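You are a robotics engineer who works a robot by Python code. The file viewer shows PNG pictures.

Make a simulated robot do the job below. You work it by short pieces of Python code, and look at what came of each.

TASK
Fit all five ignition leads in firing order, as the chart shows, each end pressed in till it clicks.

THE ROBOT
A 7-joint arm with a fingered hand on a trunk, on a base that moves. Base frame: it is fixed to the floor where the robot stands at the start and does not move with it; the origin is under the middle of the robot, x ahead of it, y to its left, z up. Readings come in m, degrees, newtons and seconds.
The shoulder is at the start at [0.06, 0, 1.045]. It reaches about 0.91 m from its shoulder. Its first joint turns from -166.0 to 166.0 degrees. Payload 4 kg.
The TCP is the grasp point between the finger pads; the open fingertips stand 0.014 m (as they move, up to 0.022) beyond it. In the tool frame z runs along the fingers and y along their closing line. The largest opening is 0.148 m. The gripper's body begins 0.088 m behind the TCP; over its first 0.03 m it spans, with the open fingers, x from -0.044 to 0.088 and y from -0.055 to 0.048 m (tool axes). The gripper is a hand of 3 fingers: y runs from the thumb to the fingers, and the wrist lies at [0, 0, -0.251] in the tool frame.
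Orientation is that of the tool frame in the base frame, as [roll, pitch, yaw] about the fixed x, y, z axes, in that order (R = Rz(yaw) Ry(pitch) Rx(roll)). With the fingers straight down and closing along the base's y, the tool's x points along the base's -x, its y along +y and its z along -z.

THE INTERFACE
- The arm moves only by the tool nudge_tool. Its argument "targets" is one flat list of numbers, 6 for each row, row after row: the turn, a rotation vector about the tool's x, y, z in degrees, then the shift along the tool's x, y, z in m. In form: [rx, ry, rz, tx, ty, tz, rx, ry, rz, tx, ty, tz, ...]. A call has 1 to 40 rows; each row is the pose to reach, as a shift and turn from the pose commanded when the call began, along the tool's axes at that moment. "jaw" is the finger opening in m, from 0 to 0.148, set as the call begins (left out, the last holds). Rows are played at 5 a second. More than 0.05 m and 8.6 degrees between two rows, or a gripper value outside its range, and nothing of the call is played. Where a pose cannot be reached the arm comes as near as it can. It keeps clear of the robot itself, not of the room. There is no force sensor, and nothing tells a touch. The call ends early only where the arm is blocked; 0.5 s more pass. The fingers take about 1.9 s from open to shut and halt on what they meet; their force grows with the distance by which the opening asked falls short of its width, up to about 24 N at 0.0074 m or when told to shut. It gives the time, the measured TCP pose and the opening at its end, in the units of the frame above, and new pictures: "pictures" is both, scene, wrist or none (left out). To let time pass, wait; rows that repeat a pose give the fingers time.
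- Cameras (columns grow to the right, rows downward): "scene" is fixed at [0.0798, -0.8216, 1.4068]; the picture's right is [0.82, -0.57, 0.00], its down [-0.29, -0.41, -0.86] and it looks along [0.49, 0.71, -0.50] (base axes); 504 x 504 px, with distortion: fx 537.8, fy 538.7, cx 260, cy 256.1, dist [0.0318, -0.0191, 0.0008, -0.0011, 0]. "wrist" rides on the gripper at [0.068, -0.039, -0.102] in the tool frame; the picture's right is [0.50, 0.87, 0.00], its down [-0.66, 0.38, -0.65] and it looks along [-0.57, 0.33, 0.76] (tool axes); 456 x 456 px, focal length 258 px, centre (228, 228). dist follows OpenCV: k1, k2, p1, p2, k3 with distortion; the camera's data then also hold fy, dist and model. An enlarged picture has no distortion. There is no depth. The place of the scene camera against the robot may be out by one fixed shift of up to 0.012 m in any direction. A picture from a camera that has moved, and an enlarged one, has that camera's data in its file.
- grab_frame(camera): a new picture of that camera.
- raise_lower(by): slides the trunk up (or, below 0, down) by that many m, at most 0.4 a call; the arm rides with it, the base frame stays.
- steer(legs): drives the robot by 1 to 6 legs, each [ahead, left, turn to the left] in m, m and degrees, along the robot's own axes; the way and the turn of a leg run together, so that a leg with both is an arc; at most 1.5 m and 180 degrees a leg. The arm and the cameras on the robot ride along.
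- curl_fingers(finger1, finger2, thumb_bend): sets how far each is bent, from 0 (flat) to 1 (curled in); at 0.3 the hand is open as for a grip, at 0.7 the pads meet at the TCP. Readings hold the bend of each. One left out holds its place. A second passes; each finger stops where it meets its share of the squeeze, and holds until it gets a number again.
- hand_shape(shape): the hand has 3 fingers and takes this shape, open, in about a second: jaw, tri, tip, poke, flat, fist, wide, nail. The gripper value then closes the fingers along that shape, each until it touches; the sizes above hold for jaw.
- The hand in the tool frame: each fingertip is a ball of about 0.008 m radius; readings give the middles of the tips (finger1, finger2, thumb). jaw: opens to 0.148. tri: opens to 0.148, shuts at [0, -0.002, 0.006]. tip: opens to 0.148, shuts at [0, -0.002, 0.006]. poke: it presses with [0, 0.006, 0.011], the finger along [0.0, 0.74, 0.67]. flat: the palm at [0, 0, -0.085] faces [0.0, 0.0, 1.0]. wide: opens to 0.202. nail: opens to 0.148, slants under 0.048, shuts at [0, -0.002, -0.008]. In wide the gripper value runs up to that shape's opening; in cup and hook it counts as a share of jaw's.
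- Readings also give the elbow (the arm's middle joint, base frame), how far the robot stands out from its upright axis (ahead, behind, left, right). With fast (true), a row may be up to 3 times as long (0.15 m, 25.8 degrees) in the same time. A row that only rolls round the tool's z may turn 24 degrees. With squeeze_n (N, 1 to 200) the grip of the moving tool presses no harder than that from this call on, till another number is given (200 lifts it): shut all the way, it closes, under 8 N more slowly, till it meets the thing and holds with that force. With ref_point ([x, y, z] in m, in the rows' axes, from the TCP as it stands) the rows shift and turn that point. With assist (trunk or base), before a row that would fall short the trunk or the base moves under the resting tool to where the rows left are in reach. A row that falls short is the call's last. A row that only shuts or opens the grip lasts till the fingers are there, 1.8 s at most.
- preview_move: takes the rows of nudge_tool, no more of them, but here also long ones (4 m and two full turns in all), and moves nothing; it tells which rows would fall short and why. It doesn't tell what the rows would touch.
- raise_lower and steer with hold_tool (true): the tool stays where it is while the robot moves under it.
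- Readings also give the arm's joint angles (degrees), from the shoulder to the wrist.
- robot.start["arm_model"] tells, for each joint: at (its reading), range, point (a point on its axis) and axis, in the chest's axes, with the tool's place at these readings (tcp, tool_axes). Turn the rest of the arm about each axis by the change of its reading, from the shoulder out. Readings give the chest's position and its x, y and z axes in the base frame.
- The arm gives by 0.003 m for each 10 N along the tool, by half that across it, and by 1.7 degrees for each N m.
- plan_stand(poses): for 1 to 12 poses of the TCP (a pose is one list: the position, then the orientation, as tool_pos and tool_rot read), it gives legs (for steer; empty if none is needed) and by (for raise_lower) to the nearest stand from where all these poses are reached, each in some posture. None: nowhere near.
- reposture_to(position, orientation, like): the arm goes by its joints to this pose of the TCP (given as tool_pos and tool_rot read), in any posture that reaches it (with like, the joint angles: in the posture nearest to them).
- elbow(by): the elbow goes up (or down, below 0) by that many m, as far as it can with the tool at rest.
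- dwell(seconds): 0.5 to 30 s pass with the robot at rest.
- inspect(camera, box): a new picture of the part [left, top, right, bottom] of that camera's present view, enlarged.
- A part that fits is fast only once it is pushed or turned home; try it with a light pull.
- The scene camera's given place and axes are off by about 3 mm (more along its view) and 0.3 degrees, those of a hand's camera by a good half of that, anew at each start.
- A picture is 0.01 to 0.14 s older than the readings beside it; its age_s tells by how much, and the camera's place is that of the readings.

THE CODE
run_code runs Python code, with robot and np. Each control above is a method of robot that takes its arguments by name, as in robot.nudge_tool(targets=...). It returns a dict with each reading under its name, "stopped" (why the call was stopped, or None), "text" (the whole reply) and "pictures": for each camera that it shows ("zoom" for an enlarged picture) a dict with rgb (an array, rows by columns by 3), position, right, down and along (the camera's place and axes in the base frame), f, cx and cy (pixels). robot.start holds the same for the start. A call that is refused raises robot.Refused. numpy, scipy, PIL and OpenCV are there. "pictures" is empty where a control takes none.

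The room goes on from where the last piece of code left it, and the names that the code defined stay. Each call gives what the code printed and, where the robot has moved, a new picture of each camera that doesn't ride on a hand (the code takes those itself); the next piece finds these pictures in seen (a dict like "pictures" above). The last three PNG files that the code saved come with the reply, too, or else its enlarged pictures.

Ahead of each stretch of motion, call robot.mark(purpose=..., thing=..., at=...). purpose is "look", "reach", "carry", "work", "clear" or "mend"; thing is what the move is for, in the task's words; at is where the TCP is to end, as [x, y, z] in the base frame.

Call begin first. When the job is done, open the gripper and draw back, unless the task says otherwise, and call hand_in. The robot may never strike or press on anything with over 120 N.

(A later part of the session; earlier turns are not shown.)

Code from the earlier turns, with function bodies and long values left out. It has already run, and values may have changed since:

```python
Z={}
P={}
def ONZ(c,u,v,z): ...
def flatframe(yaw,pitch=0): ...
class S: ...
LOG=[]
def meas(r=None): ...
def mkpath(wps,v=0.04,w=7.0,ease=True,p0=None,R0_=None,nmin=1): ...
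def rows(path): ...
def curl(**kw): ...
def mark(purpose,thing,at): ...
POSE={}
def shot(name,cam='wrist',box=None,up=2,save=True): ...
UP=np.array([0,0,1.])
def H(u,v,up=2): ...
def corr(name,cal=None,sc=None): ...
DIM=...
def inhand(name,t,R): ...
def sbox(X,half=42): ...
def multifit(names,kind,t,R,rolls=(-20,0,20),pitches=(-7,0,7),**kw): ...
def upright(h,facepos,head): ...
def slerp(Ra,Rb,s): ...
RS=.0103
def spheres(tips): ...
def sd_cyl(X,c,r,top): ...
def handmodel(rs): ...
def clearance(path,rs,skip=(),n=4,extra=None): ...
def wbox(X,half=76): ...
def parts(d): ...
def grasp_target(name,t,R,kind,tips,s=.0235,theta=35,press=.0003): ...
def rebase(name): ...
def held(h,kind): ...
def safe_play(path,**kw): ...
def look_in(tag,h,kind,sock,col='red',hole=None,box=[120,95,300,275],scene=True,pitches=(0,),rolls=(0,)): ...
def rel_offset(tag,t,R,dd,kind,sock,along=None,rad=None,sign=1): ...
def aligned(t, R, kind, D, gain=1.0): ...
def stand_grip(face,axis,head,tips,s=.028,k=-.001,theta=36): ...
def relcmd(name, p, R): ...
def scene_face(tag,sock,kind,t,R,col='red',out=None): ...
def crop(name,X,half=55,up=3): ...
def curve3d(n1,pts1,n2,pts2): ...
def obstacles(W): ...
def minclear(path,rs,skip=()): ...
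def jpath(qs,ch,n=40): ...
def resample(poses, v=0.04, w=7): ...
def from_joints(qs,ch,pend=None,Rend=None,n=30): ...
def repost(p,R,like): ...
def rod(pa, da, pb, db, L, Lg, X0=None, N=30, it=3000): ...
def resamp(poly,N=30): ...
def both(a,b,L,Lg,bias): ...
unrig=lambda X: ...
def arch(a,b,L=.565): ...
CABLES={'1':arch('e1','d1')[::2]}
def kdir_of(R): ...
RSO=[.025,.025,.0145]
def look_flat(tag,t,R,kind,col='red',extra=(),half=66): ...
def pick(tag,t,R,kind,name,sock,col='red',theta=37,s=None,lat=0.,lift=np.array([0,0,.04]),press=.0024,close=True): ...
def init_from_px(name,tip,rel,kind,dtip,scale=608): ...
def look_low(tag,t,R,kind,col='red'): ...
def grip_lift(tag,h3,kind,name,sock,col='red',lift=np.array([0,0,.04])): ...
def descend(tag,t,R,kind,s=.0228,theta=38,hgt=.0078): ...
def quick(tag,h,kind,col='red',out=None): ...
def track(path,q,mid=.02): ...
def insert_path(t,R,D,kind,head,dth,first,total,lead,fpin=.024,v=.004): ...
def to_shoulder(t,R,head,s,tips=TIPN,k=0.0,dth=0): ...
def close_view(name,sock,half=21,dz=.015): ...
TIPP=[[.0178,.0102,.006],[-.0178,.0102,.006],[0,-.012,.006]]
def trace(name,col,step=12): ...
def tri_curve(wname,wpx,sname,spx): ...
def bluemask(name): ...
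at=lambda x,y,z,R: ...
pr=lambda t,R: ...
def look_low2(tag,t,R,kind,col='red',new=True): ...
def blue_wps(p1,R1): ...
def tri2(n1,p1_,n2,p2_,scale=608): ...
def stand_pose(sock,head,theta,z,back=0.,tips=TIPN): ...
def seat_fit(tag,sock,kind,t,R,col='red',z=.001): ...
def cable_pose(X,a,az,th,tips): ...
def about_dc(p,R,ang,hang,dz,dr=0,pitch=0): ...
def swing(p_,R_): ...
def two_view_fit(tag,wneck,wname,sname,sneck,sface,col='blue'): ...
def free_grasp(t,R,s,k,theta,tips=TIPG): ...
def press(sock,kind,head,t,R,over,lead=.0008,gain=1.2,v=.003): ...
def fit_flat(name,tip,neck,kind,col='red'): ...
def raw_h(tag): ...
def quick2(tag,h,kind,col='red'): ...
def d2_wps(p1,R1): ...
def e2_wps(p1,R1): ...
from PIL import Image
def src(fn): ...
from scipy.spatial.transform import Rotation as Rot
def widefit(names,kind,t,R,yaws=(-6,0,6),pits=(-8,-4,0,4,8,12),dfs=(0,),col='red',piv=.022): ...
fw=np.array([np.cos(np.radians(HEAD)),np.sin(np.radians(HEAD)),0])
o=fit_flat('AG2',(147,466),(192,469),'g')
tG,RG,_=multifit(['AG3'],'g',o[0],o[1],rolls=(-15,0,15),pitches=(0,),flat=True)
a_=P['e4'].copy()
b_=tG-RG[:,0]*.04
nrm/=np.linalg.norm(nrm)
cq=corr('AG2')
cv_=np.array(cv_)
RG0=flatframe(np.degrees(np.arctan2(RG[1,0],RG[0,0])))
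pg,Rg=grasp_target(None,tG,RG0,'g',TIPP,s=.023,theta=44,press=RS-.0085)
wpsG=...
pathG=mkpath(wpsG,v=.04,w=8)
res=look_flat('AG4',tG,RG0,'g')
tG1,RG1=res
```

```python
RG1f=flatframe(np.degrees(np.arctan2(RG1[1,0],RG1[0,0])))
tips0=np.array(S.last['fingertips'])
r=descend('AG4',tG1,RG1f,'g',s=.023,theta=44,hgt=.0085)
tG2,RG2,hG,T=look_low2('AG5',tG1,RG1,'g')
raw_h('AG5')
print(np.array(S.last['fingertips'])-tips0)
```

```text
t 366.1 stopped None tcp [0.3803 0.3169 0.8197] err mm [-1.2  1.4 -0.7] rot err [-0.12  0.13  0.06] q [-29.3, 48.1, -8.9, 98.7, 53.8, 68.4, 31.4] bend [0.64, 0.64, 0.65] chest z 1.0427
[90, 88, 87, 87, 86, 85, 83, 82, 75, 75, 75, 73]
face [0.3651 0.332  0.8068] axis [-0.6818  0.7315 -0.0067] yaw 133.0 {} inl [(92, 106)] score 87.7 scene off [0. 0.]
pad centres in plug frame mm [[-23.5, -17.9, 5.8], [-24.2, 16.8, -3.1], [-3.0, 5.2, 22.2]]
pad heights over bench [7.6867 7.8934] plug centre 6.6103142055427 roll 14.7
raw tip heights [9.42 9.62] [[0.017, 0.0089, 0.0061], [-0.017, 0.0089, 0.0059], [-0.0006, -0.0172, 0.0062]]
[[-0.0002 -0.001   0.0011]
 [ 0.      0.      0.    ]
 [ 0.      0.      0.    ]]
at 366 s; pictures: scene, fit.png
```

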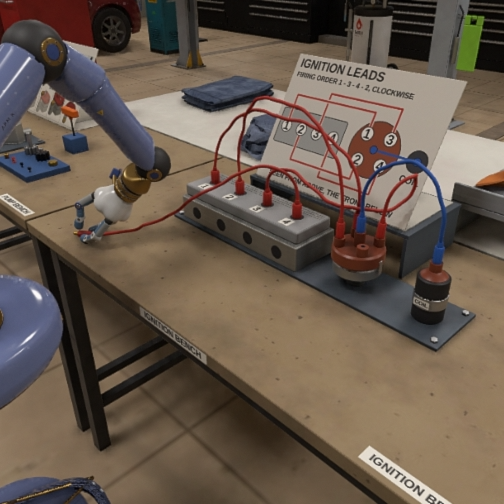

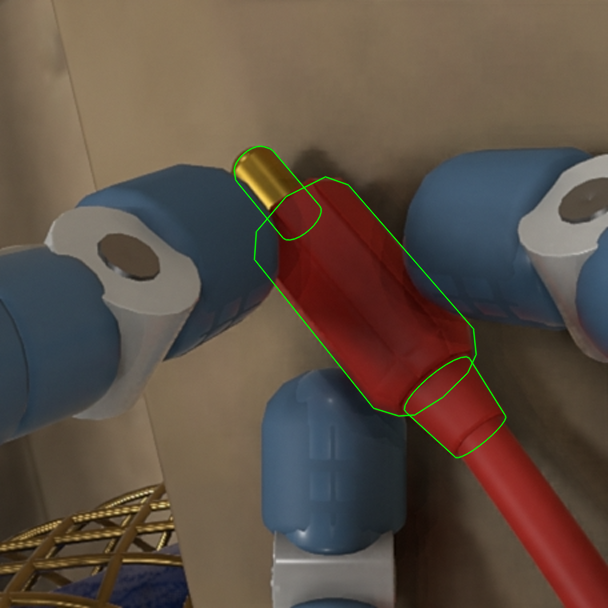

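```python
r=safe_play([(S.p-UP*.0009,S.R)])
shot('AG6',save=False); raw_h('AG6')
r=curl(finger1=.9,finger2=.9)
RG2f=flatframe(np.degrees(np.arctan2(RG2[1,0],RG2[0,0])))
hG=inhand('AG6',tG2,RG2f)
o=quick2('AG7',hG,'g')
```

```text
t 366.4 stopped None tcp [0.3802 0.3171 0.8197] err mm [-1.3  1.6  0.2] rot err [-0.12  0.13  0.06] q [-29.3, 48.1, -8.9, 98.7, 53.9, 68.4, 31.5] bend [0.64, 0.64, 0.65] chest z 1.0427
Traceback (most recent call last):
  File "code241", line 2, in <module>
    shot('AG6',save=False); raw_h('AG6')
                            ~~~~~^^^^^^^
  File "code188", line 3, in raw_h
    p,Rt=stpose(station(tag+'z'));print('raw tip heights',np.round(((p+np.array(S.last['fingertips'])@Rt.T)[:2,2]-ZT)*1000,2),S.last['fingertips'])
                ~~~~~~~^^^^^^^^^
  File "code22", line 8, in station
    p=Z[name];k=skey(p)
      ~^^^^^^
KeyError: 'AG6z'
at 366 s; pictures: scene
```

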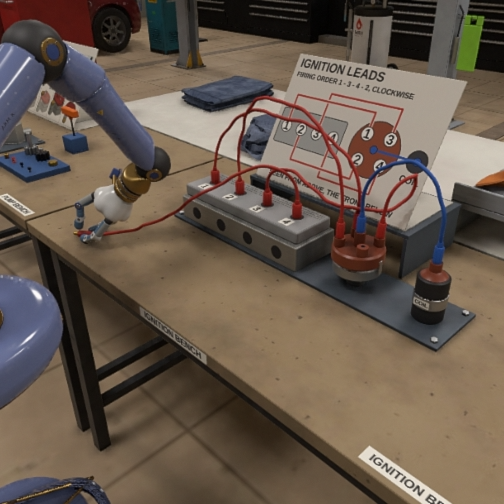

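```python
tG2,RG2,hG,T=look_low2('AG6',tG2,RG2,'g')
raw_h('AG6')
```

```text
[97, 90, 90, 89, 89, 89, 88, 88, 88, 88, 88, 83]
face [0.3653 0.3321 0.8078] axis [-0.6926  0.7209 -0.0225] yaw 133.9 {} inl [(103, 106)] score 98.0 scene off [0. 0.]
pad centres in plug frame mm [[-23.6, -17.2, 1.0], [-23.6, 17.5, -0.4], [-3.0, -0.0, 21.8]]
pad heights over bench [8.6891 7.8853] plug centre 7.807025975600457 roll 1.0
raw tip heights [10.4   9.61] [[0.0159, 0.0083, 0.0053], [-0.017, 0.0089, 0.0059], [-0.0006, -0.0172, 0.0062]]
at 366 s; pictures: fit.png
```

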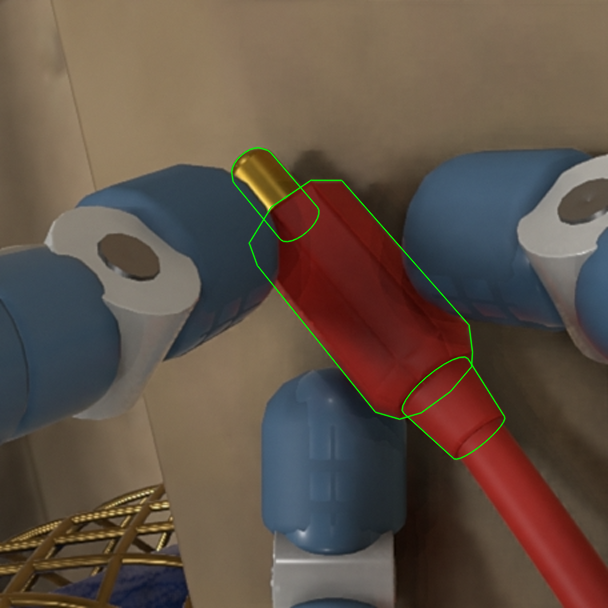

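```python
r=curl(finger1=.9,finger2=.9)
o=quick2('AG7',hG,'g')
```

```text
t 367.6 stopped None tcp [0.3803 0.3173 0.8192] err mm [-1.2  1.8 -0.3] rot err [-0.12  0.13  0.06] q [-29.3, 48.2, -8.9, 98.6, 53.9, 68.3, 31.5] bend [0.68, 0.69, 0.65] chest z 1.0427
tips [[0.0139, 0.003, 0.0029], [-0.0114, 0.0045, 0.0032], [0.0003, -0.0186, 0.0071]] opening 0.0102
AG7 score 73 pads [[-26.0, -12.5, -1.7], [-23.9, 12.2, -0.3], [-3.3, -1.6, 17.5]] theta 41.4
at 368 s; pictures: scene, fit.png
```

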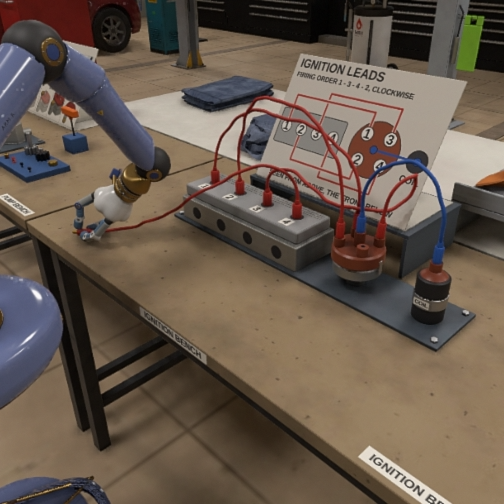

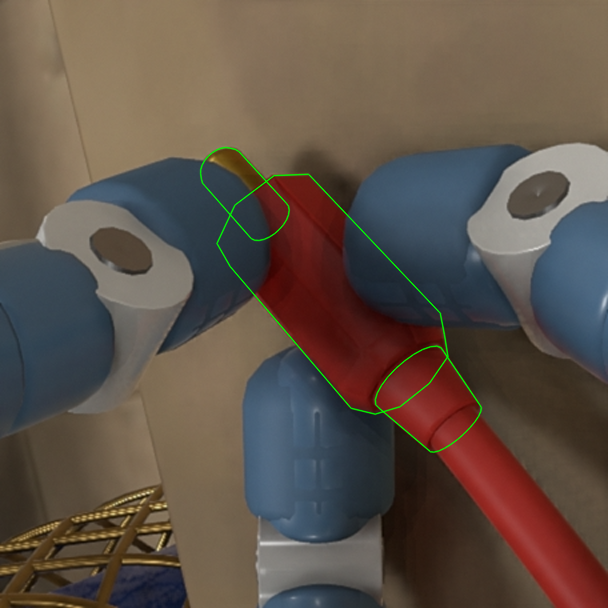

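```python
print(type(LOG),len(LOG),type(LOG[-1]))
print(str(LOG[-1])[:600])
shot('AG8s',cam='scene',box=sbox(tG2-RG2[:,0]*.015,22),save=False)
Image.fromarray(Z['AG8s']['rgb']).resize((900,900),Image.LANCZOS).save('s1.png')
Image.fromarray(Z['AG7z']['rgb'] if 'AG7z' in Z else Z['AG7']['rgb']).resize((900,900),Image.LANCZOS).save('w.png')
```

```text
<class 'list'> 146 <class 'tuple'>
(array([0.3815, 0.3155, 0.8195]), array([[ 0.7212,  0.481 , -0.4984],
       [ 0.6927, -0.4995,  0.5203],
       [ 0.0013, -0.7205, -0.6935]]), [0.3802, 0.3171, 0.8197], [-133.9, 0.1, 43.9])
at 368 s; pictures: s1.png, w.png
```

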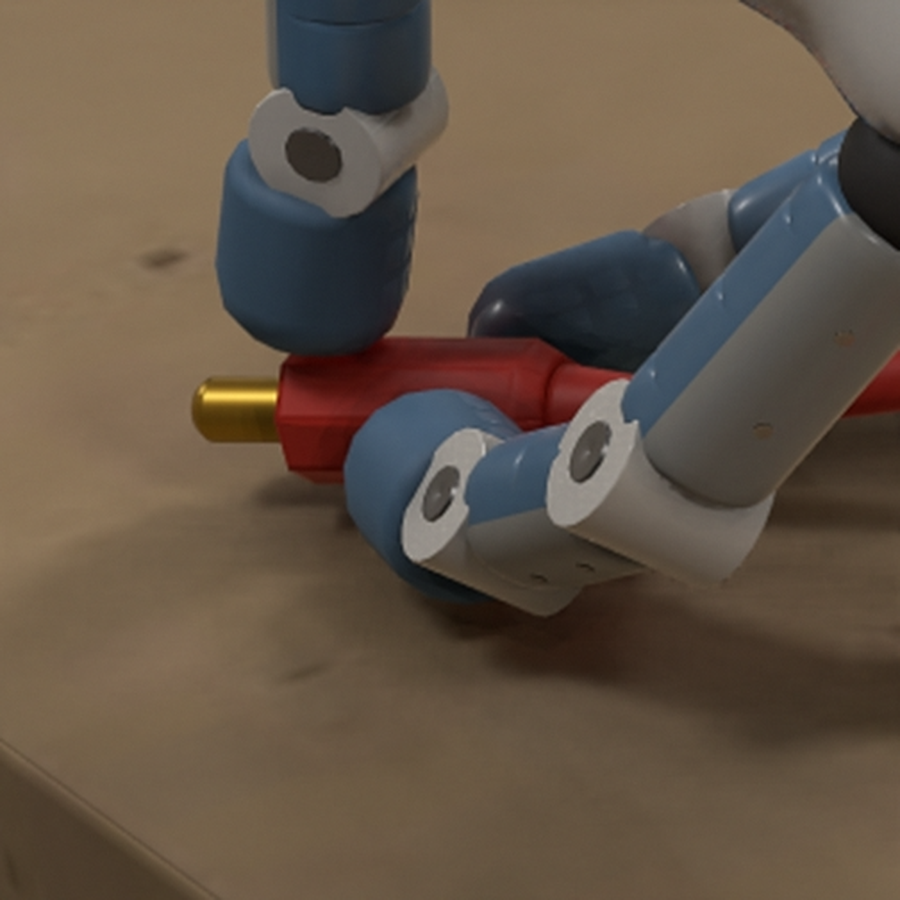

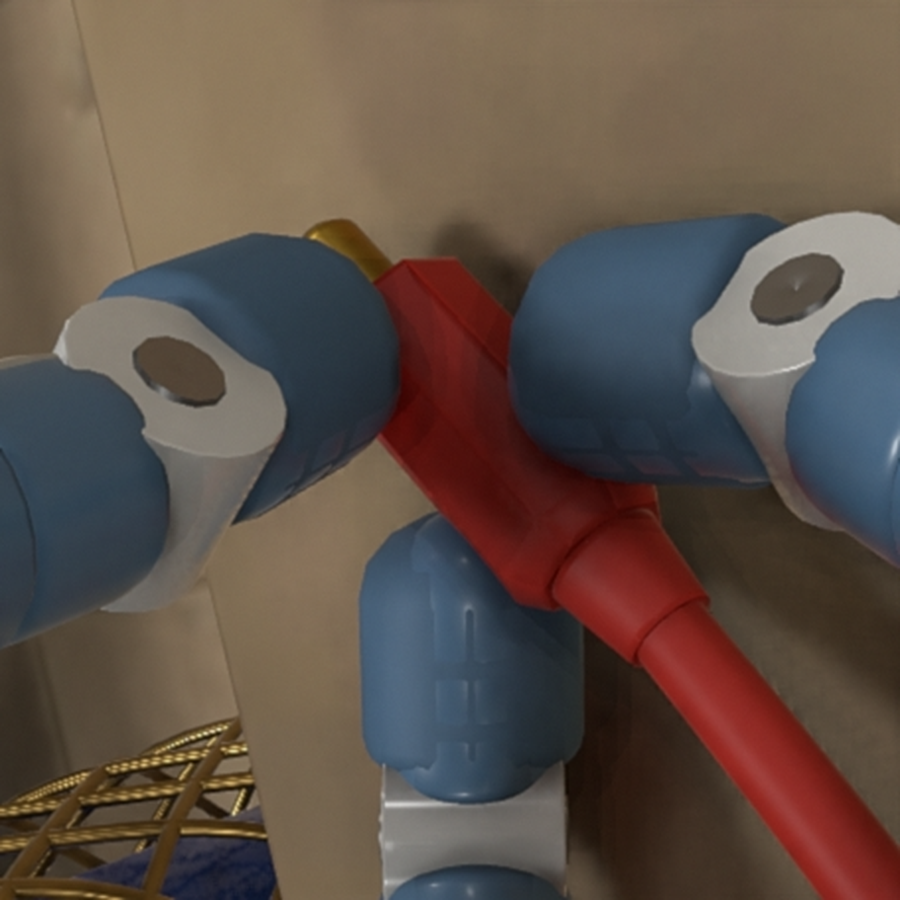

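```python
ks=list(Z.keys()); print(ks[-150:])
print(POSE[ks[-3]] if ks[-3] in POSE else None)
print(Z['AG7z'].keys() if 'AG7z' in Z else Z['AG7'].keys())
```

```text
['sc2', 'sb', 'b2z', 'sb2', 'b3z', 'b4z', 'b5z', 'b6z', 'b7z', 'b8z', 'b9z', 'b9s', 'b10z', 'b10s', 'b11z', 'b11s', 'b12z', 'b12s', 'b13z', 'b13s', 'b14z', 'b14s', 'cv', 'b15s', 'sbl', 'sd', 'c2z', 'c3z', 'c4z', 'c5z', 'c5s', 'sbr', 'sm', 'c6z', 'c7z', 'c8z', 'c9z', 'c10z', 'c11z', 'c12z', 'c13z', 'c14z', 'c15z', 'c16z', 'c17z', 'c18z', 'c18s', 'c19z', 'c19s', 'c20z', 'c20s', 'c21z', 'c22z', 'c22s', 'c23z', 'c23s', 'c24z', 'c24s', 'c25z', 'c25s', 'c26z', 'c26s', 'c27s', 'c28z', 'sbr2', 'sall', 'c29z', 'c30z', 'c31z', 'c32z', 'c32s', 'c33z', 'c33s', 'c34z', 'c34s', 'c35z', 'c35s', 'c36z', 'c37z', 'c38z', 'c38s', 'c39z', 'c39s', 'c40z', 'c40s', 'c41z', 'c41s', 'c42z', 'c42s', 'c43z', 'c43s', 'c44s', 'e8z', 'e8s', 'e9z', 'e9s', 'e10z', 'e10s', 'e11s', 'e12s', 'e13s', 'f1z', 'f2z', 'f3z', 'f4z', 'f5z', 'f5s', 'f6z', 'f6s', 'f7z', 'f7s', 'f8z', 'f8s', 'f9s', 'A1z', 'A2z', 'A4', 'A5', 'A6z', 'A6s', 'A7z', 'A7s', 'A8z', 'A8s', 'A9z', 'A9s', 'A10z', 'A10s', 'A11z', 'A11s', 'A12z', 'A12s', 'A13z', 'A13s', 'A14z', 'A14s', 'A15', 'A16', 'A17', 'AG0', 'AG1', 'AG2', 'AG2w', 'AG3', 'AG4z', 'AG5z', 'AG6', 'AG6z', 'AG7', 'AG8s']
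(array([0.3802, 0.3171, 0.8197]), array([[ 0.7206,  0.4799, -0.5005],
       [ 0.6934, -0.5005,  0.5184],
       [-0.0017, -0.7206, -0.6934]]))
dict_keys(['position', 'right', 'down', 'along', 'f', 'cx', 'cy', 'age_s', 'rgb'])
at 368 s; pictures: none, as the robot has not moved
```

```python
nm=['c15z','c16z','c17z','c30z','c31z','c36z','c37z','AG7']
W_=Image.new('RGB',(1600,800))
for i,n in enumerate(nm):
    W_.paste(Image.fromarray(Z[n]['rgb']).resize((400,400),Image.LANCZOS),((i%4)*400,(i//4)*400))
W_.save('cmp.png')
```

```text
at 368 s; pictures: cmp.png
```

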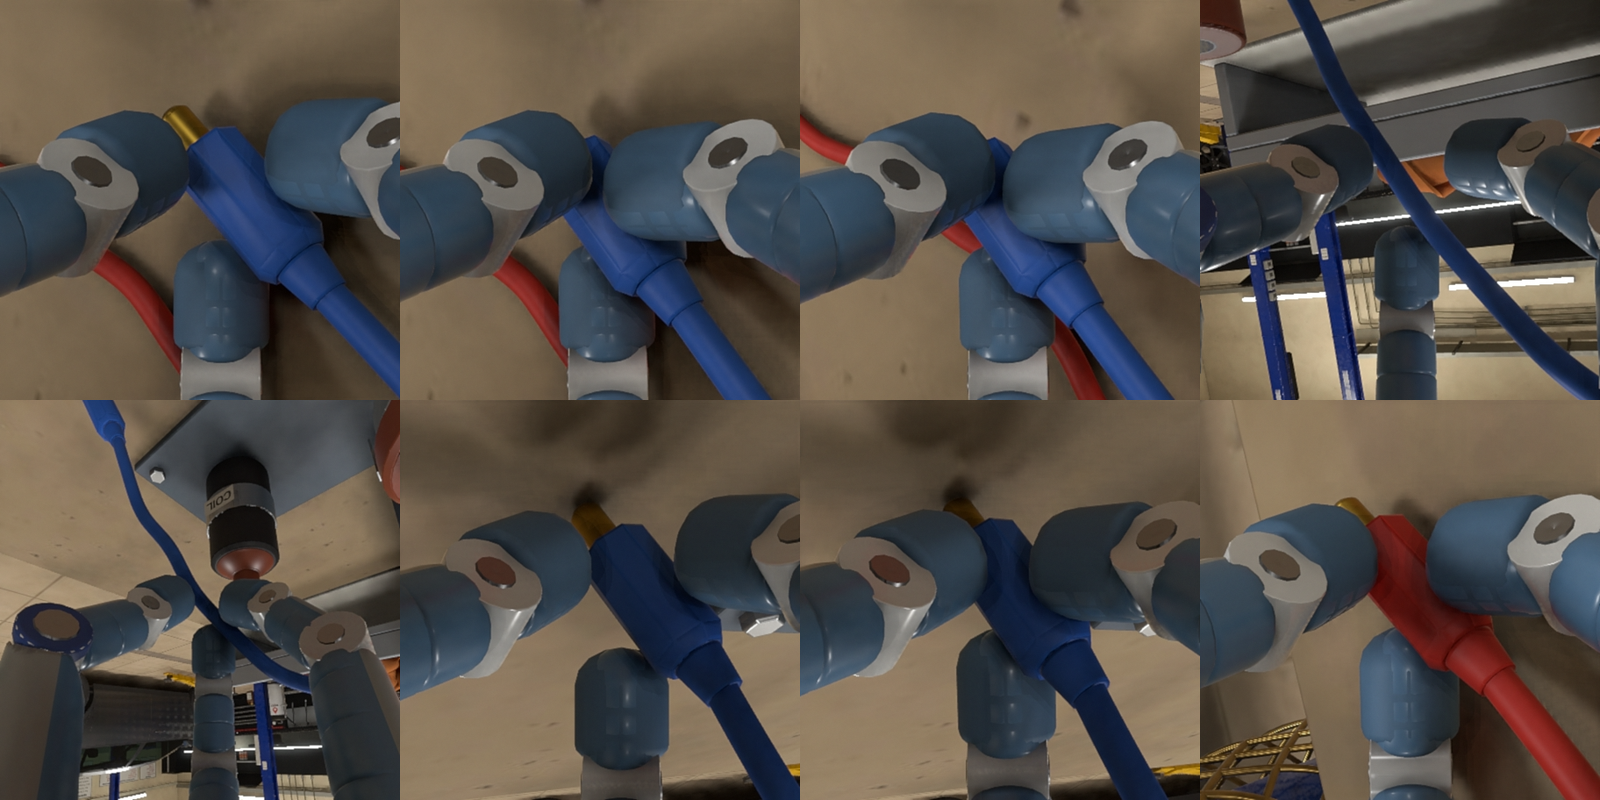

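```python
hG=o[0]
del CABLES['4']
print({k:np.round(v,4) for k,v in P.items()})
for hd in [-20,-10,0,10,20,30,40,50]:
    print('head',hd)
    for dz in (.021,.0):
        pu,Ru=upright(hG,P['d4']+UP*dz,hd)
        clearance([(pu,Ru)],[.0135,.0135,.018],n=4)
    pu,Ru=upright(hG,P['d4']+UP*.008,hd)
    clearance([(pu,Ru)],[.020,.020,.018],n=3)
```

```text
{'e1': array([0.678 , 0.2296, 0.8966]), 'e2': array([0.6928, 0.1424, 0.8965]), 'e4': array([ 0.7227, -0.0307,  0.8966]), 'd2': array([ 0.7184, -0.1675,  0.9108]), 'd4': array([ 0.7275, -0.2208,  0.9108]), 'd3': array([ 0.7807, -0.2116,  0.9107]), 'd1': array([ 0.7716, -0.1584,  0.9107]), 'dc': array([ 0.7496, -0.1897,  0.9228]), 'bolt': array([ 0.7301, -0.4013,  0.812 ]), 'bolt2': array([0.6128, 0.2923, 0.8118]), 'blue_tip': array([ 0.4823, -0.0908,  0.8074]), 'A_blacktip': array([ 0.4757, -0.2849,  0.8098]), 'D_goldtip': array([ 0.5946, -0.1677,  0.8074]), 'Bgold': array([0.4416, 0.1386, 0.8074]), 'Cblack': array([0.4917, 0.1587, 0.8095]), 'e3': array([0.7076, 0.0562, 0.8966]), 'p1': array([0.617 , 0.2195, 0.8363]), 'p2': array([0.632 , 0.1323, 0.8364]), 'p3': array([0.6469, 0.0457, 0.8363]), 'p4': array([ 0.6615, -0.0416,  0.8364]), 'sp0': array([0.4656, 0.4562, 0.8003]), 'sp1': array([0.4983, 0.5026, 0.8003]), 'sp2': array([0.5283, 0.5756, 0.8002]), 'sp6': array([0.6701, 0.6772, 0.8001]), 'Db_tip': array([0.5357, 0.5069, 0.8094]), 'Db_rel': array([0.5417, 0.4396, 0.8091]), 't0': array([0.4656, 0.4561, 0.8003]), 't1': array([0.4983, 0.5026, 0.8003]), 't3': array([0.611 , 0.6247, 0.8004]), 't4': array([0.5662, 0.3536, 0.8003]), 't7': array([0.5772, 0.387 , 0.8003]), 'lab': array([0.6365, 0.2071, 0.9072]), 'coil': array([ 0.7769, -0.3469,  0.9226])}
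head -20
clearance [('lead dc', np.float64(2.2), 'f1.0', 0), ('cable blue', np.float64(3.2), 'f1.0', 0), ('cable 2', np.float64(3.7), 'f1.2', 0), ('plug dc', np.float64(4.8), 'f1.0', 0)]
clearance [('d4', np.float64(-2.7), 'f3.0', 0), ('plug dc', np.float64(-1.0), 'f1.0', 0), ('cable 2', np.float64(0.4), 'f1.2', 0), ('lead dc', np.float64(2.2), 'f1.0', 0)]
clearance [('plug dc', np.float64(-4.6), 'f1.0', 0), ('lead dc', np.float64(-3.0), 'f1.0', 0), ('cable blue', np.float64(-1.4), 'f1.0', 0)]
head -10
clearance [('cable 2', np.float64(4.8), 'f1.2', 0), ('lead dc', np.float64(5.1), 'f1.0', 0), ('plug dc', np.float64(6.0), 'f1.0', 0), ('cable blue', np.float64(6.3), 'f1.0', 0)]
clearance [('d4', np.float64(-2.7), 'f3.0', 0), ('plug dc', np.float64(1.9), 'f1.0', 0), ('cable 2', np.float64(2.2), 'f1.2', 0), ('lead d2', np.float64(3.2), 'f1.2', 0)]
clearance [('plug dc', np.float64(-1.7), 'f1.0', 0), ('cable 2', np.float64(-0.2), 'f1.2', 0), ('lead dc', np.float64(0.7), 'f1.0', 0)]
head 0
clearance [('cable 2', np.float64(7.4), 'f1.2', 0), ('plug dc', np.float64(7.6), 'f1.0', 0), ('lead dc', np.float64(8.7), 'f1.0', 0), ('cable blue', np.float64(10.0), 'f1.0', 0)]
clearance [('d4', np.float64(-2.7), 'f3.0', 0), ('cable 2', np.float64(5.1), 'f1.2', 0), ('lead d2', np.float64(5.5), 'f1.2', 0), ('plug dc', np.float64(5.5), 'f1.0', 0)]
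clearance [('cable 2', np.float64(1.6), 'f1.2', 0), ('plug dc', np.float64(1.6), 'f1.0', 0), ('d4', np.float64(4.6), 'f3.0', 0)]
head 10
clearance [('plug dc', np.float64(9.6), 'f1.0', 0), ('lead dc', np.float64(12.2), 'f1.0', 0), ('cable 2', np.float64(12.3), 'f1.2', 0), ('cable blue', np.float64(13.8), 'f1.0', 0)]
clearance [('d4', np.float64(-2.7), 'f3.0', 0), ('plug dc', np.float64(9.0), 'f1.0', 0), ('lead d2', np.float64(9.8), 'f1.1', 0), ('dc', np.float64(10.0), 'f1.0', 0)]
clearance [('d4', np.float64(4.6), 'f3.0', 0), ('plug dc', np.float64(4.9), 'f1.0', 0), ('cable 2', np.float64(6.7), 'f1.2', 0)]
head 20
clearance [('plug dc', np.float64(11.5), 'f1.0', 0), ('lead dc', np.float64(14.7), 'f1.0', 0), ('cable blue', np.float64(16.3), 'f1.0', 0), ('lead d2', np.float64(16.6), 'f1.0', 0)]
clearance [('d4', np.float64(-2.7), 'f3.0', 0), ('dc', np.float64(11.3), 'f1.0', 0), ('plug dc', np.float64(11.5), 'f1.0', 0), ('cap', np.float64(12.7), 'f3.0', 0)]
clearance [('d4', np.float64(4.6), 'f3.0', 0), ('plug dc', np.float64(7.3), 'f1.0', 0), ('lead dc', np.float64(10.5), 'f1.0', 0)]
head 30
clearance [('plug dc', np.float64(13.2), 'f1.0', 0), ('lead dc', np.float64(16.4), 'f1.0', 0), ('d4', np.float64(17.2), 'f3.0', 0), ('lead d2', np.float64(18.5), 'f1.0', 0)]
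clearance [('d4', np.float64(-2.7), 'f3.0', 0), ('cap', np.float64(12.7), 'f3.0', 0), ('dc', np.float64(12.8), 'f1.0', 0), ('plug dc', np.float64(13.2), 'f1.0', 0)]
clearance [('d4', np.float64(4.6), 'f3.0', 0), ('plug dc', np.float64(10.1), 'f1.0', 0), ('lead d2', np.float64(13.2), 'f1.0', 0)]
head 40
clearance [('plug dc', np.float64(15.1), 'f1.0', 0), ('d4', np.float64(17.2), 'f3.0', 0), ('lead dc', np.float64(18.3), 'f1.0', 0), ('cable blue', np.float64(20.6), 'f1.0', 0)]
clearance [('d4', np.float64(-2.7), 'f3.0', 0), ('cap', np.float64(12.7), 'f3.0', 0), ('dc', np.float64(14.5), 'f1.0', 0), ('plug dc', np.float64(15.1), 'f1.0', 0)]
clearance [('d4', np.float64(4.6), 'f3.0', 0), ('plug dc', np.float64(13.1), 'f1.0', 0), ('lead dc', np.float64(16.3), 'f1.0', 0)]
head 50
clearance [('plug dc', np.float64(17.1), 'f1.0', 0), ('d4', np.float64(17.2), 'f3.0', 0), ('lead dc', np.float64(20.3), 'f1.0', 0), ('cable blue', np.float64(22.6), 'f1.0', 0)]
clearance [('d4', np.float64(-2.7), 'f3.0', 0), ('cap', np.float64(12.7), 'f3.0', 0), ('dc', np.float64(16.3), 'f1.0', 0), ('plug dc', np.float64(17.1), 'f1.0', 0)]
clearance [('d4', np.float64(4.6), 'f3.0', 0), ('plug dc', np.float64(16.1), 'f1.0', 0), ('plug d2', np.float64(18.7), 'f1.0', 0)]
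at 368 s; pictures: none, as the robot has not moved
```

```python
HEAD=18
def carry_path(hG):
    pu,Ru=upright(hG,P['d4']+UP*(DIM['g']['Lp']+.009),HEAD)
    p0_=S.p.copy();Rs0=S.R.copy()
    w=[(np.array([.415,.24,.905]),slerp(Rs0,Ru,.17)),(np.array([.46,.06,.955]),slerp(Rs0,Ru,.52)),(np.array([.53,-.14,.975]),slerp(Rs0,Ru,.85)),(np.array([.63,-.228,.975]),slerp(Rs0,Ru,.98)),(pu+np.array([-.022,-.007,.010]),Ru),(pu,Ru)]
    return w,pu,Ru
w,pu,Ru=carry_path(hG)
pth=mkpath([(S.p+UP*.03+np.array([.003,-.004,0]),S.R)]+w,v=.03,w=8)
o_=track(pth,np.array(S.last['joint angles']))
print(len(pth));print(o_[::2])
clearance(pth[2:],[.0135,.0135,.018],extra=held(hG,'g'),n=6)
print(robot.preview_move(targets=rows(pth))['text'])
print(np.degrees(Rot.from_matrix(Ru@S.R.T).as_rotvec()))
```

```text
28
[[-28.8876  46.5618  -8.7947  98.7682  52.9112  69.1827  32.4687   0.0007]
 [-28.9134  38.3645 -10.9849 100.3421  46.3619  69.7648  32.4803   0.0007]
 [-27.3836  32.0299 -13.5511 102.3348  39.4262  68.6124  27.9034   0.0007]
 [-25.8013  25.4251 -16.0474 105.9816  32.8973  65.0054  21.0914   0.0005]
 [-23.3691  19.476  -18.3577 110.004   27.6204  60.371   12.798    0.0002]
 [-19.8501  14.5932 -20.4389 113.7302  24.1643  54.7509   2.5129   0.0003]
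 [-14.8303  11.8253 -22.2602 115.9281  23.8248  49.6501 -10.1464   0.0005]
 [ -8.4262  10.9661 -23.6699 116.5975  27.1404  45.696  -25.5574   0.0006]
 [ -0.5815  12.2306 -23.9963 115.6617  34.7852  42.9228 -44.3445   0.0005]
 [  8.6475  15.9639 -22.2867 112.7817  46.454   41.848  -65.6975   0.0005]
 [ 15.5468  22.7986 -20.6261 104.6117  53.3557  44.786  -76.6981   0.0004]
 [ 20.6387  30.4226 -18.154   94.1905  58.1518  47.2328 -82.9027   0.0004]
 [ 21.1736  38.1417 -16.2158  82.5348  59.5286  47.7411 -81.486    0.0004]
 [ 20.1489  45.4884 -15.6522  71.7002  58.8287  48.0164 -76.8373   0.0003]]
clearance [('d4', np.float64(9.0), 'held', 25), ('plug dc', np.float64(11.2), 'f1.0', 25), ('lead dc', np.float64(14.3), 'f1.0', 25), ('cable blue', np.float64(15.7), 'f1.0', 25), ('lead d2', np.float64(16.5), 'f1.0', 25), ('cable 2', np.float64(17.0), 'f1.1', 25)]
every row is in reach
fingertips at the last pose, as now bent (base frame): [[0.721, -0.207, 0.957], [0.728, -0.232, 0.956], [0.712, -0.223, 0.939]]
[-22.2909 -87.6691  45.3472]
at 368 s; pictures: scene
```

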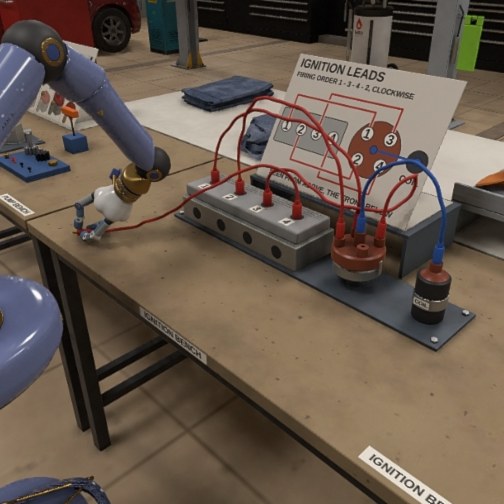

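```python
mark('carry','brass end of lead 4 to tower 4',pu)
r=safe_play(mkpath([(S.p+UP*.03+np.array([.004,-.005,0]),S.R)],v=.012,w=4))
o=quick2('AG9',hG,'g')
print(S.last['fingertips'])
```

```text
t 368.9 stopped None tcp [0.3845 0.3106 0.85  ] err mm [-1.   0.1  0.5] rot err [-0.12  0.13  0.06] q [-29.1, 44.4, -9.5, 98.9, 52.1, 70.9, 33.9] bend [0.68, 0.69, 0.65] chest z 1.0427
AG9 score 75 pads [[-26.3, -12.6, -1.6], [-24.1, 12.1, -0.0], [-3.5, -1.8, 17.7]] theta 41.3
[[0.0139, 0.003, 0.0029], [-0.0114, 0.0045, 0.0032], [0.0003, -0.0186, 0.0071]]
at 369 s; pictures: scene, fit.png
```

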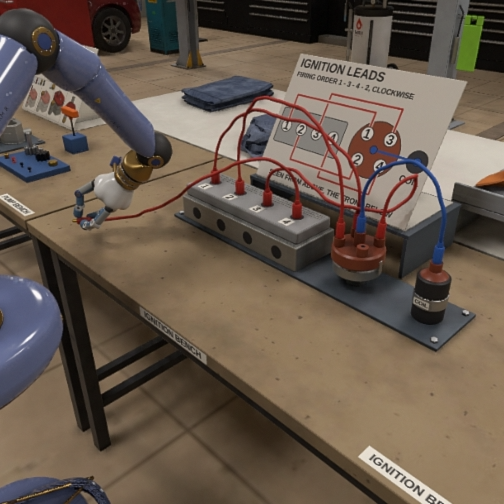

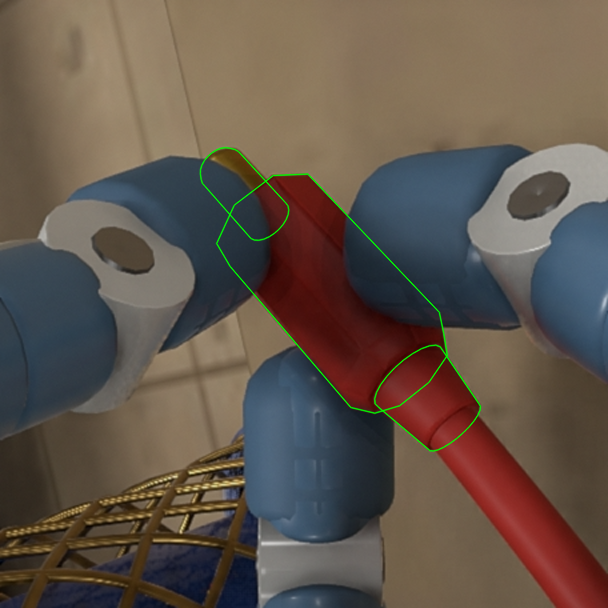

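```python
hG=o[0]
w,pu,Ru=carry_path(hG)
pth=mkpath(w,v=.03,w=8)
print(len(pth))
k_=int(np.argmin([np.linalg.norm(p_-np.array([.58,-.195,.975])) for p_,_ in pth]))+1
r=safe_play(pth[:k_])
o=quick2('AG10',hG,'g')
print(S.last['fingertips'])
shot('AG10s',cam='scene',save=False)
Image.fromarray(Z['AG10s']['rgb']).resize((1008,1008),Image.LANCZOS).save('s1.png')
```

```text
27
t 373.6 stopped None tcp [ 0.5865 -0.2056  0.9742] err mm [ 0.4  2.  -0.8] rot err [0.45 0.14 0.22] q [16.3, 26.9, -22.2, 99.1, 56.9, 47.7, -80.3] bend [0.68, 0.69, 0.65] chest z 1.0422
AG10 score 72 pads [[-26.4, -10.5, -3.7], [-23.3, 13.0, 2.7], [-4.9, -5.8, 18.5]] theta 37.4
[[0.0141, 0.0019, 0.0034], [-0.0106, 0.0062, 0.0025], [0.0003, -0.0186, 0.0071]]
at 374 s; pictures: scene, fit.png, s1.png
```

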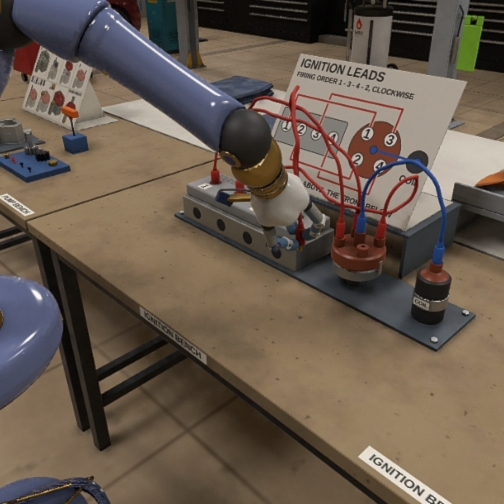

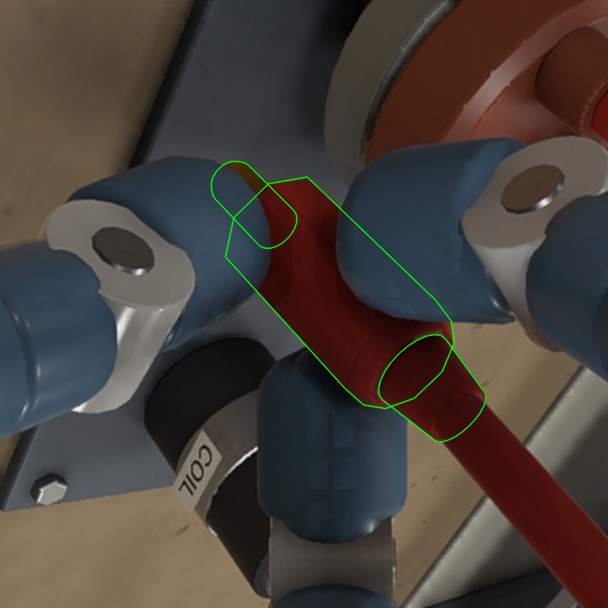

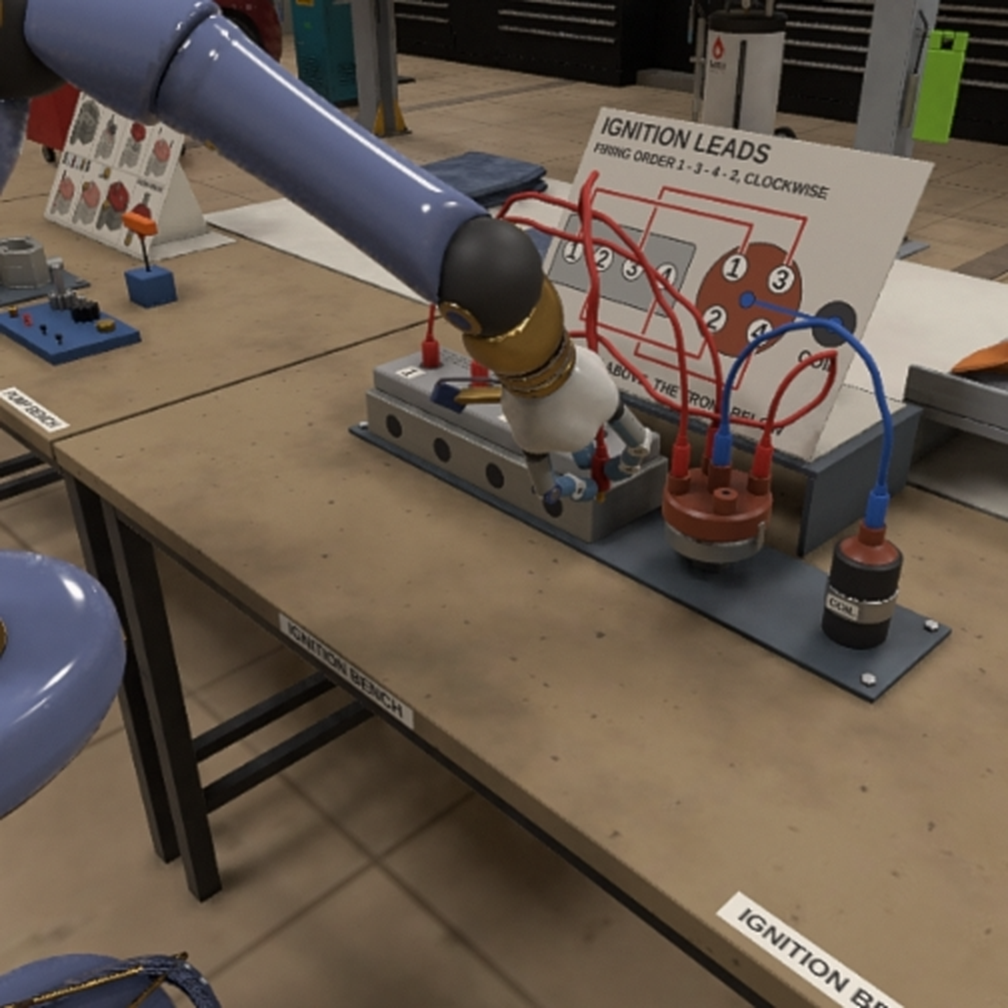

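```python
hG=o[0]
pu,Ru=upright(hG,P['d4']+UP*(DIM['g']['Lp']+.009),HEAD)
print(np.degrees(Rot.from_matrix(Ru@S.R.T).as_rotvec()))
Ru_old=w[-1][1]
print(np.degrees(Rot.from_matrix(Ru@Ru_old.T).as_rotvec()))
# keep the planned hand attitude (the fitted roll about the plug's own axis does not matter)
ax=Ru_old@hG[1][:,0]
Q=Rot.from_rotvec(np.cross(ax,-UP)*.7).as_matrix()
Ru=Q@Ru_old
pu=P['d4']+UP*(.009)-Ru@(hG[0]+hG[1][:,0]*DIM['g']['Lp'])
pth2=mkpath([(np.array([.65,-.228,.972]),slerp(S.R,Ru,.7)),(pu+np.array([-.02,-.006,.009]),Ru),(pu,Ru)],v=.025,w=6)
clearance(pth2,[.0135,.0135,.018],extra=held(hG,'g'),n=5)
r=safe_play(pth2)
t,R,hG2,dd=look_in('AG11',hG,'g','d4',box=[140,115,292,267],pitches=(-6,0,6))
D=rel_offset('AG11',t,R,dd,'g','d4')
print(S.last['fingertips'])
```

```text
[ 2.2392 -0.7365 -3.65  ]
[ 4.0047  5.3806 -6.6647]
clearance [('d4', np.float64(9.0), 'held', 7), ('plug dc', np.float64(12.1), 'f1.0', 7), ('lead dc', np.float64(15.1), 'f1.0', 7), ('cable blue', np.float64(16.5), 'f1.0', 7), ('lead d2', np.float64(17.6), 'f1.0', 7)]
t 376.0 stopped None tcp [ 0.7185 -0.2205  0.9569] err mm [-1.1  2.6  0.2] rot err [ 0.29 -0.11  0.15] q [18.8, 48.9, -18.9, 64.9, 56.8, 54.8, -69.3] bend [0.69, 0.69, 0.65] chest z 1.0422
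alts [(111, [-5.6, 2.8, 3.4]), (110, [-5.4, 2.8, 3.4]), (102, [3.5, 2.2, 3.4])]
face [ 0.7271 -0.2186  0.9352] axis [ 0.1031 -0.04   -0.9939] yaw -21.2 {} inl [(73, 75), (50, 65)] score 110.7 scene off [-0.7  0.6]
in hand [-2.4 -7.  23.3] [-0.1871 -0.5343  0.8244] slid [-0.8  0.6 -0.9] | tip-socket mm [ 1.   1.6 11.2] face-socket [-0.3  2.1 24.4] tilt deg [ 5.9 -2.3]
AG11z socket [1.4 0.2 0. ] 0.00422 51
AG11s socket [0.1 0.1 0. ] 0.00406 91
relative mm [-0.14  1.39 10.94] resid [0.06]
[[0.0141, 0.0006, 0.0033], [-0.0108, 0.0071, 0.0034], [0.0003, -0.0186, 0.0071]]
at 376 s; pictures: scene, fit.png
```

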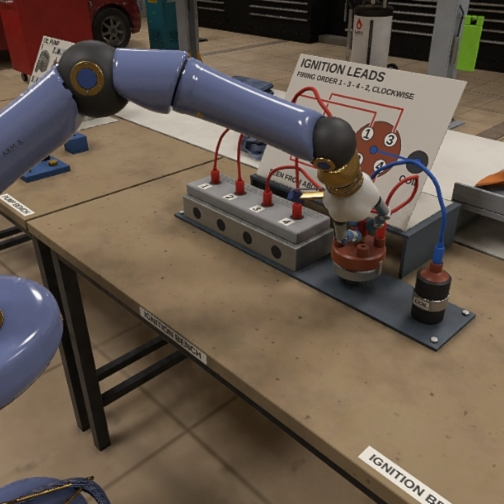

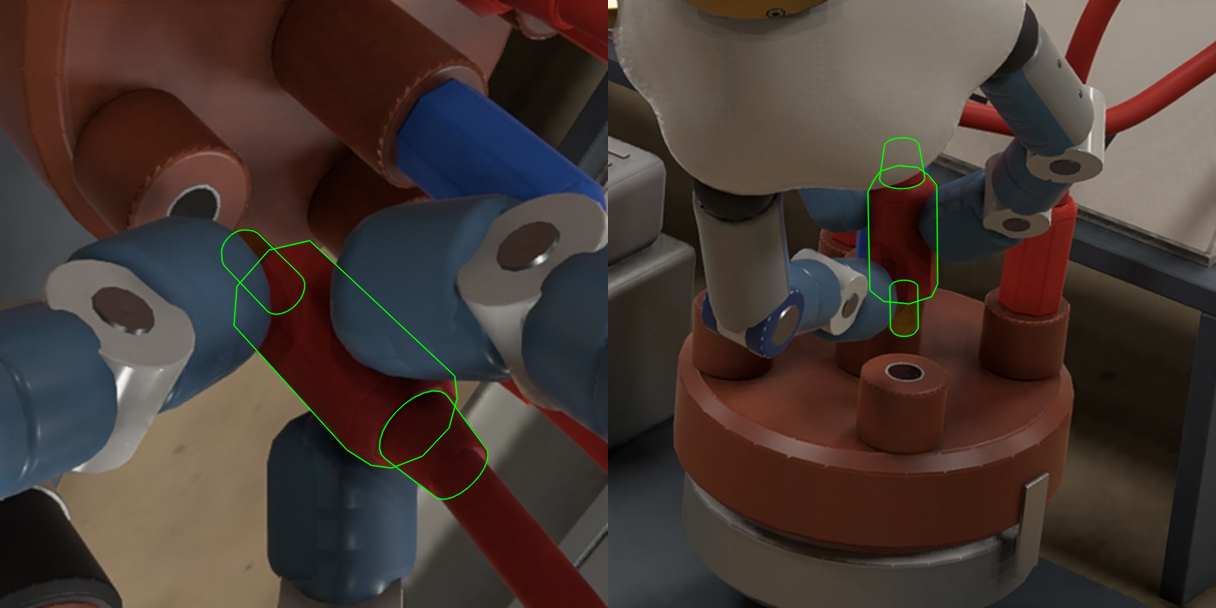

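```python
hG=hG2
pa,Ra=aligned(t,R,'g',D,gain=.85)
print(pa-S.p)
tipl=hG[0]+hG[1][:,0]*DIM['g']['Lp']
print((pa+Ra@tipl)-(S.p+S.R@tipl))
pa=pa-UP*(D[2]-.003+((pa+Ra@tipl)-(S.p+S.R@tipl))[2])
pth=mkpath([(pa,Ra)],v=.004,w=2.5)
clearance(pth,[.0135,.0135,.018],n=4)
r=safe_play(pth)
t,R,hG2,dd=look_in('AG12',hG,'g','d4',box=[140,115,292,267],pitches=(-5,0,5))
D=rel_offset('AG12',t,R,dd,'g','d4')
pm,Rm=meas(); print(((spheres(S.last['fingertips'])@Rm.T+pm)-t)@R*1000,S.last['fingertips'])
```

```text
[ 0.0032 -0.0026  0.0005]
[ 0.     -0.0013 -0.0002]
clearance [('plug dc', np.float64(10.5), 'f1.0', 3), ('lead dc', np.float64(12.9), 'f1.0', 3), ('d4', np.float64(13.3), 'f3.0', 3), ('cable blue', np.float64(14.4), 'f1.0', 3)]
t 377.5 stopped None tcp [ 0.7233 -0.2246  0.9476] err mm [ 0.5  1.  -1.8] rot err [ 0.19 -0.01  0.11] q [19.3, 54.3, -20.7, 54.6, 53.3, 62.4, -60.9] bend [0.69, 0.69, 0.65] chest z 1.0422
alts [(113, [-2.7, 0.4, 0.6]), (113, [-3.0, 0.4, 0.6]), (113, [-2.9, 0.4, 0.6])]
face [ 0.7298 -0.2214  0.9251] axis [ 0.0249 -0.0125 -0.9996] yaw -26.6 {} inl [(67, 74), (57, 69)] score 113.0 scene off [-0.8 -0.5]
in hand [-2.6 -6.6 23.4] [-0.1931 -0.5257  0.8284] slid [-0.1  0.3 -0.2] | tip-socket mm [ 2.6 -0.8  1.1] face-socket [ 2.3 -0.6 14.4] tilt deg [ 1.4 -0.7]
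AG12z socket [0.3 0.6 0. ] 0.00405 39
AG12s socket [0.2 0.1 0. ] 0.00407 75
relative mm [ 1.19 -1.02  2.13] resid [0.08]
[[-25.0038  -8.3893  -5.3159]
 [-21.2673  14.4999   4.4109]
 [ -4.7737  -9.1068  17.9186]] [[0.0144, 0.0, 0.0033], [-0.0109, 0.0082, 0.0023], [0.0003, -0.0186, 0.0071]]
at 378 s; pictures: scene, fit.png
```

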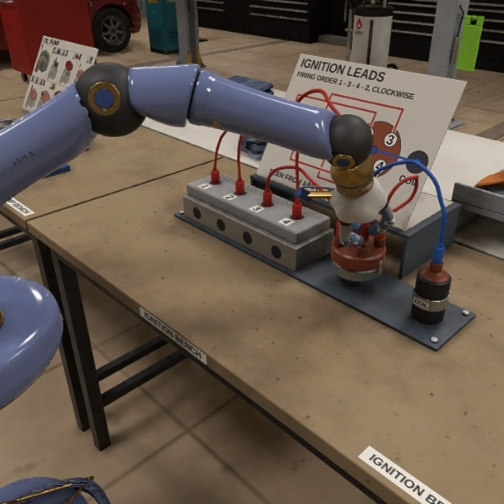

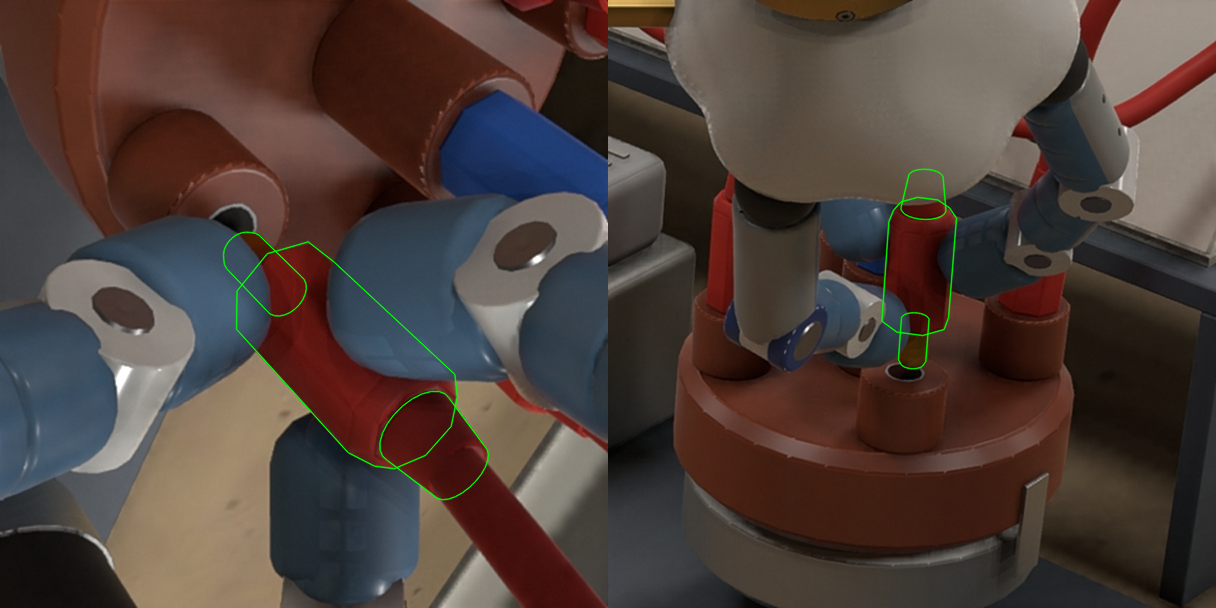

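```python
hG=hG2
mark('work','brass end of lead 4 into tower 4',S.p-UP*.016)
c_=np.array([-D[0]-.0002,-D[1]+.0001,0])
r=safe_play([(S.p+c_,S.R),(S.p+c_-UP*.001,S.R),(S.p+c_-UP*.003,S.R),(S.p+c_-UP*.0055,S.R),(S.p+c_-UP*.008,S.R)])
t,R=seat_fit('AG13','d4','g',t,R,z=.008)
```

```text
t 379.2 stopped None tcp [ 0.7205 -0.2235  0.9403] err mm [-0.9  1.  -1.1] rot err [ 0.33 -0.18  0.08] q [19.3, 54.1, -20.2, 56.2, 53.6, 61.2, -62.1] bend [0.7, 0.68, 0.65] chest z 1.0422
alts [(92, [-6.0, 2.0, 2.7]), (92, [-4.3, 2.1, 2.7]), (90, [-7.8, 2.1, 2.8])]
face [ 0.7282 -0.2203  0.9187] axis [ 0.0594 -0.0171 -0.9981] yaw -16.1 {} inl [(62, 67), (41, 55)] score 92.7 scene off [-0.3  0.1]
face-socket [0.7 0.5 7.9] tilt [ 3.4 -1. ]
[[-2.4, 9.8, 32.4], [4.8, -14.0, 28.1], [-20.4, -2.5, 11.3]] [[0.0138, -0.0005, 0.0024], [-0.0114, 0.009, 0.003], [0.0003, -0.0186, 0.0071]]
at 379 s; pictures: scene, fit.png
```

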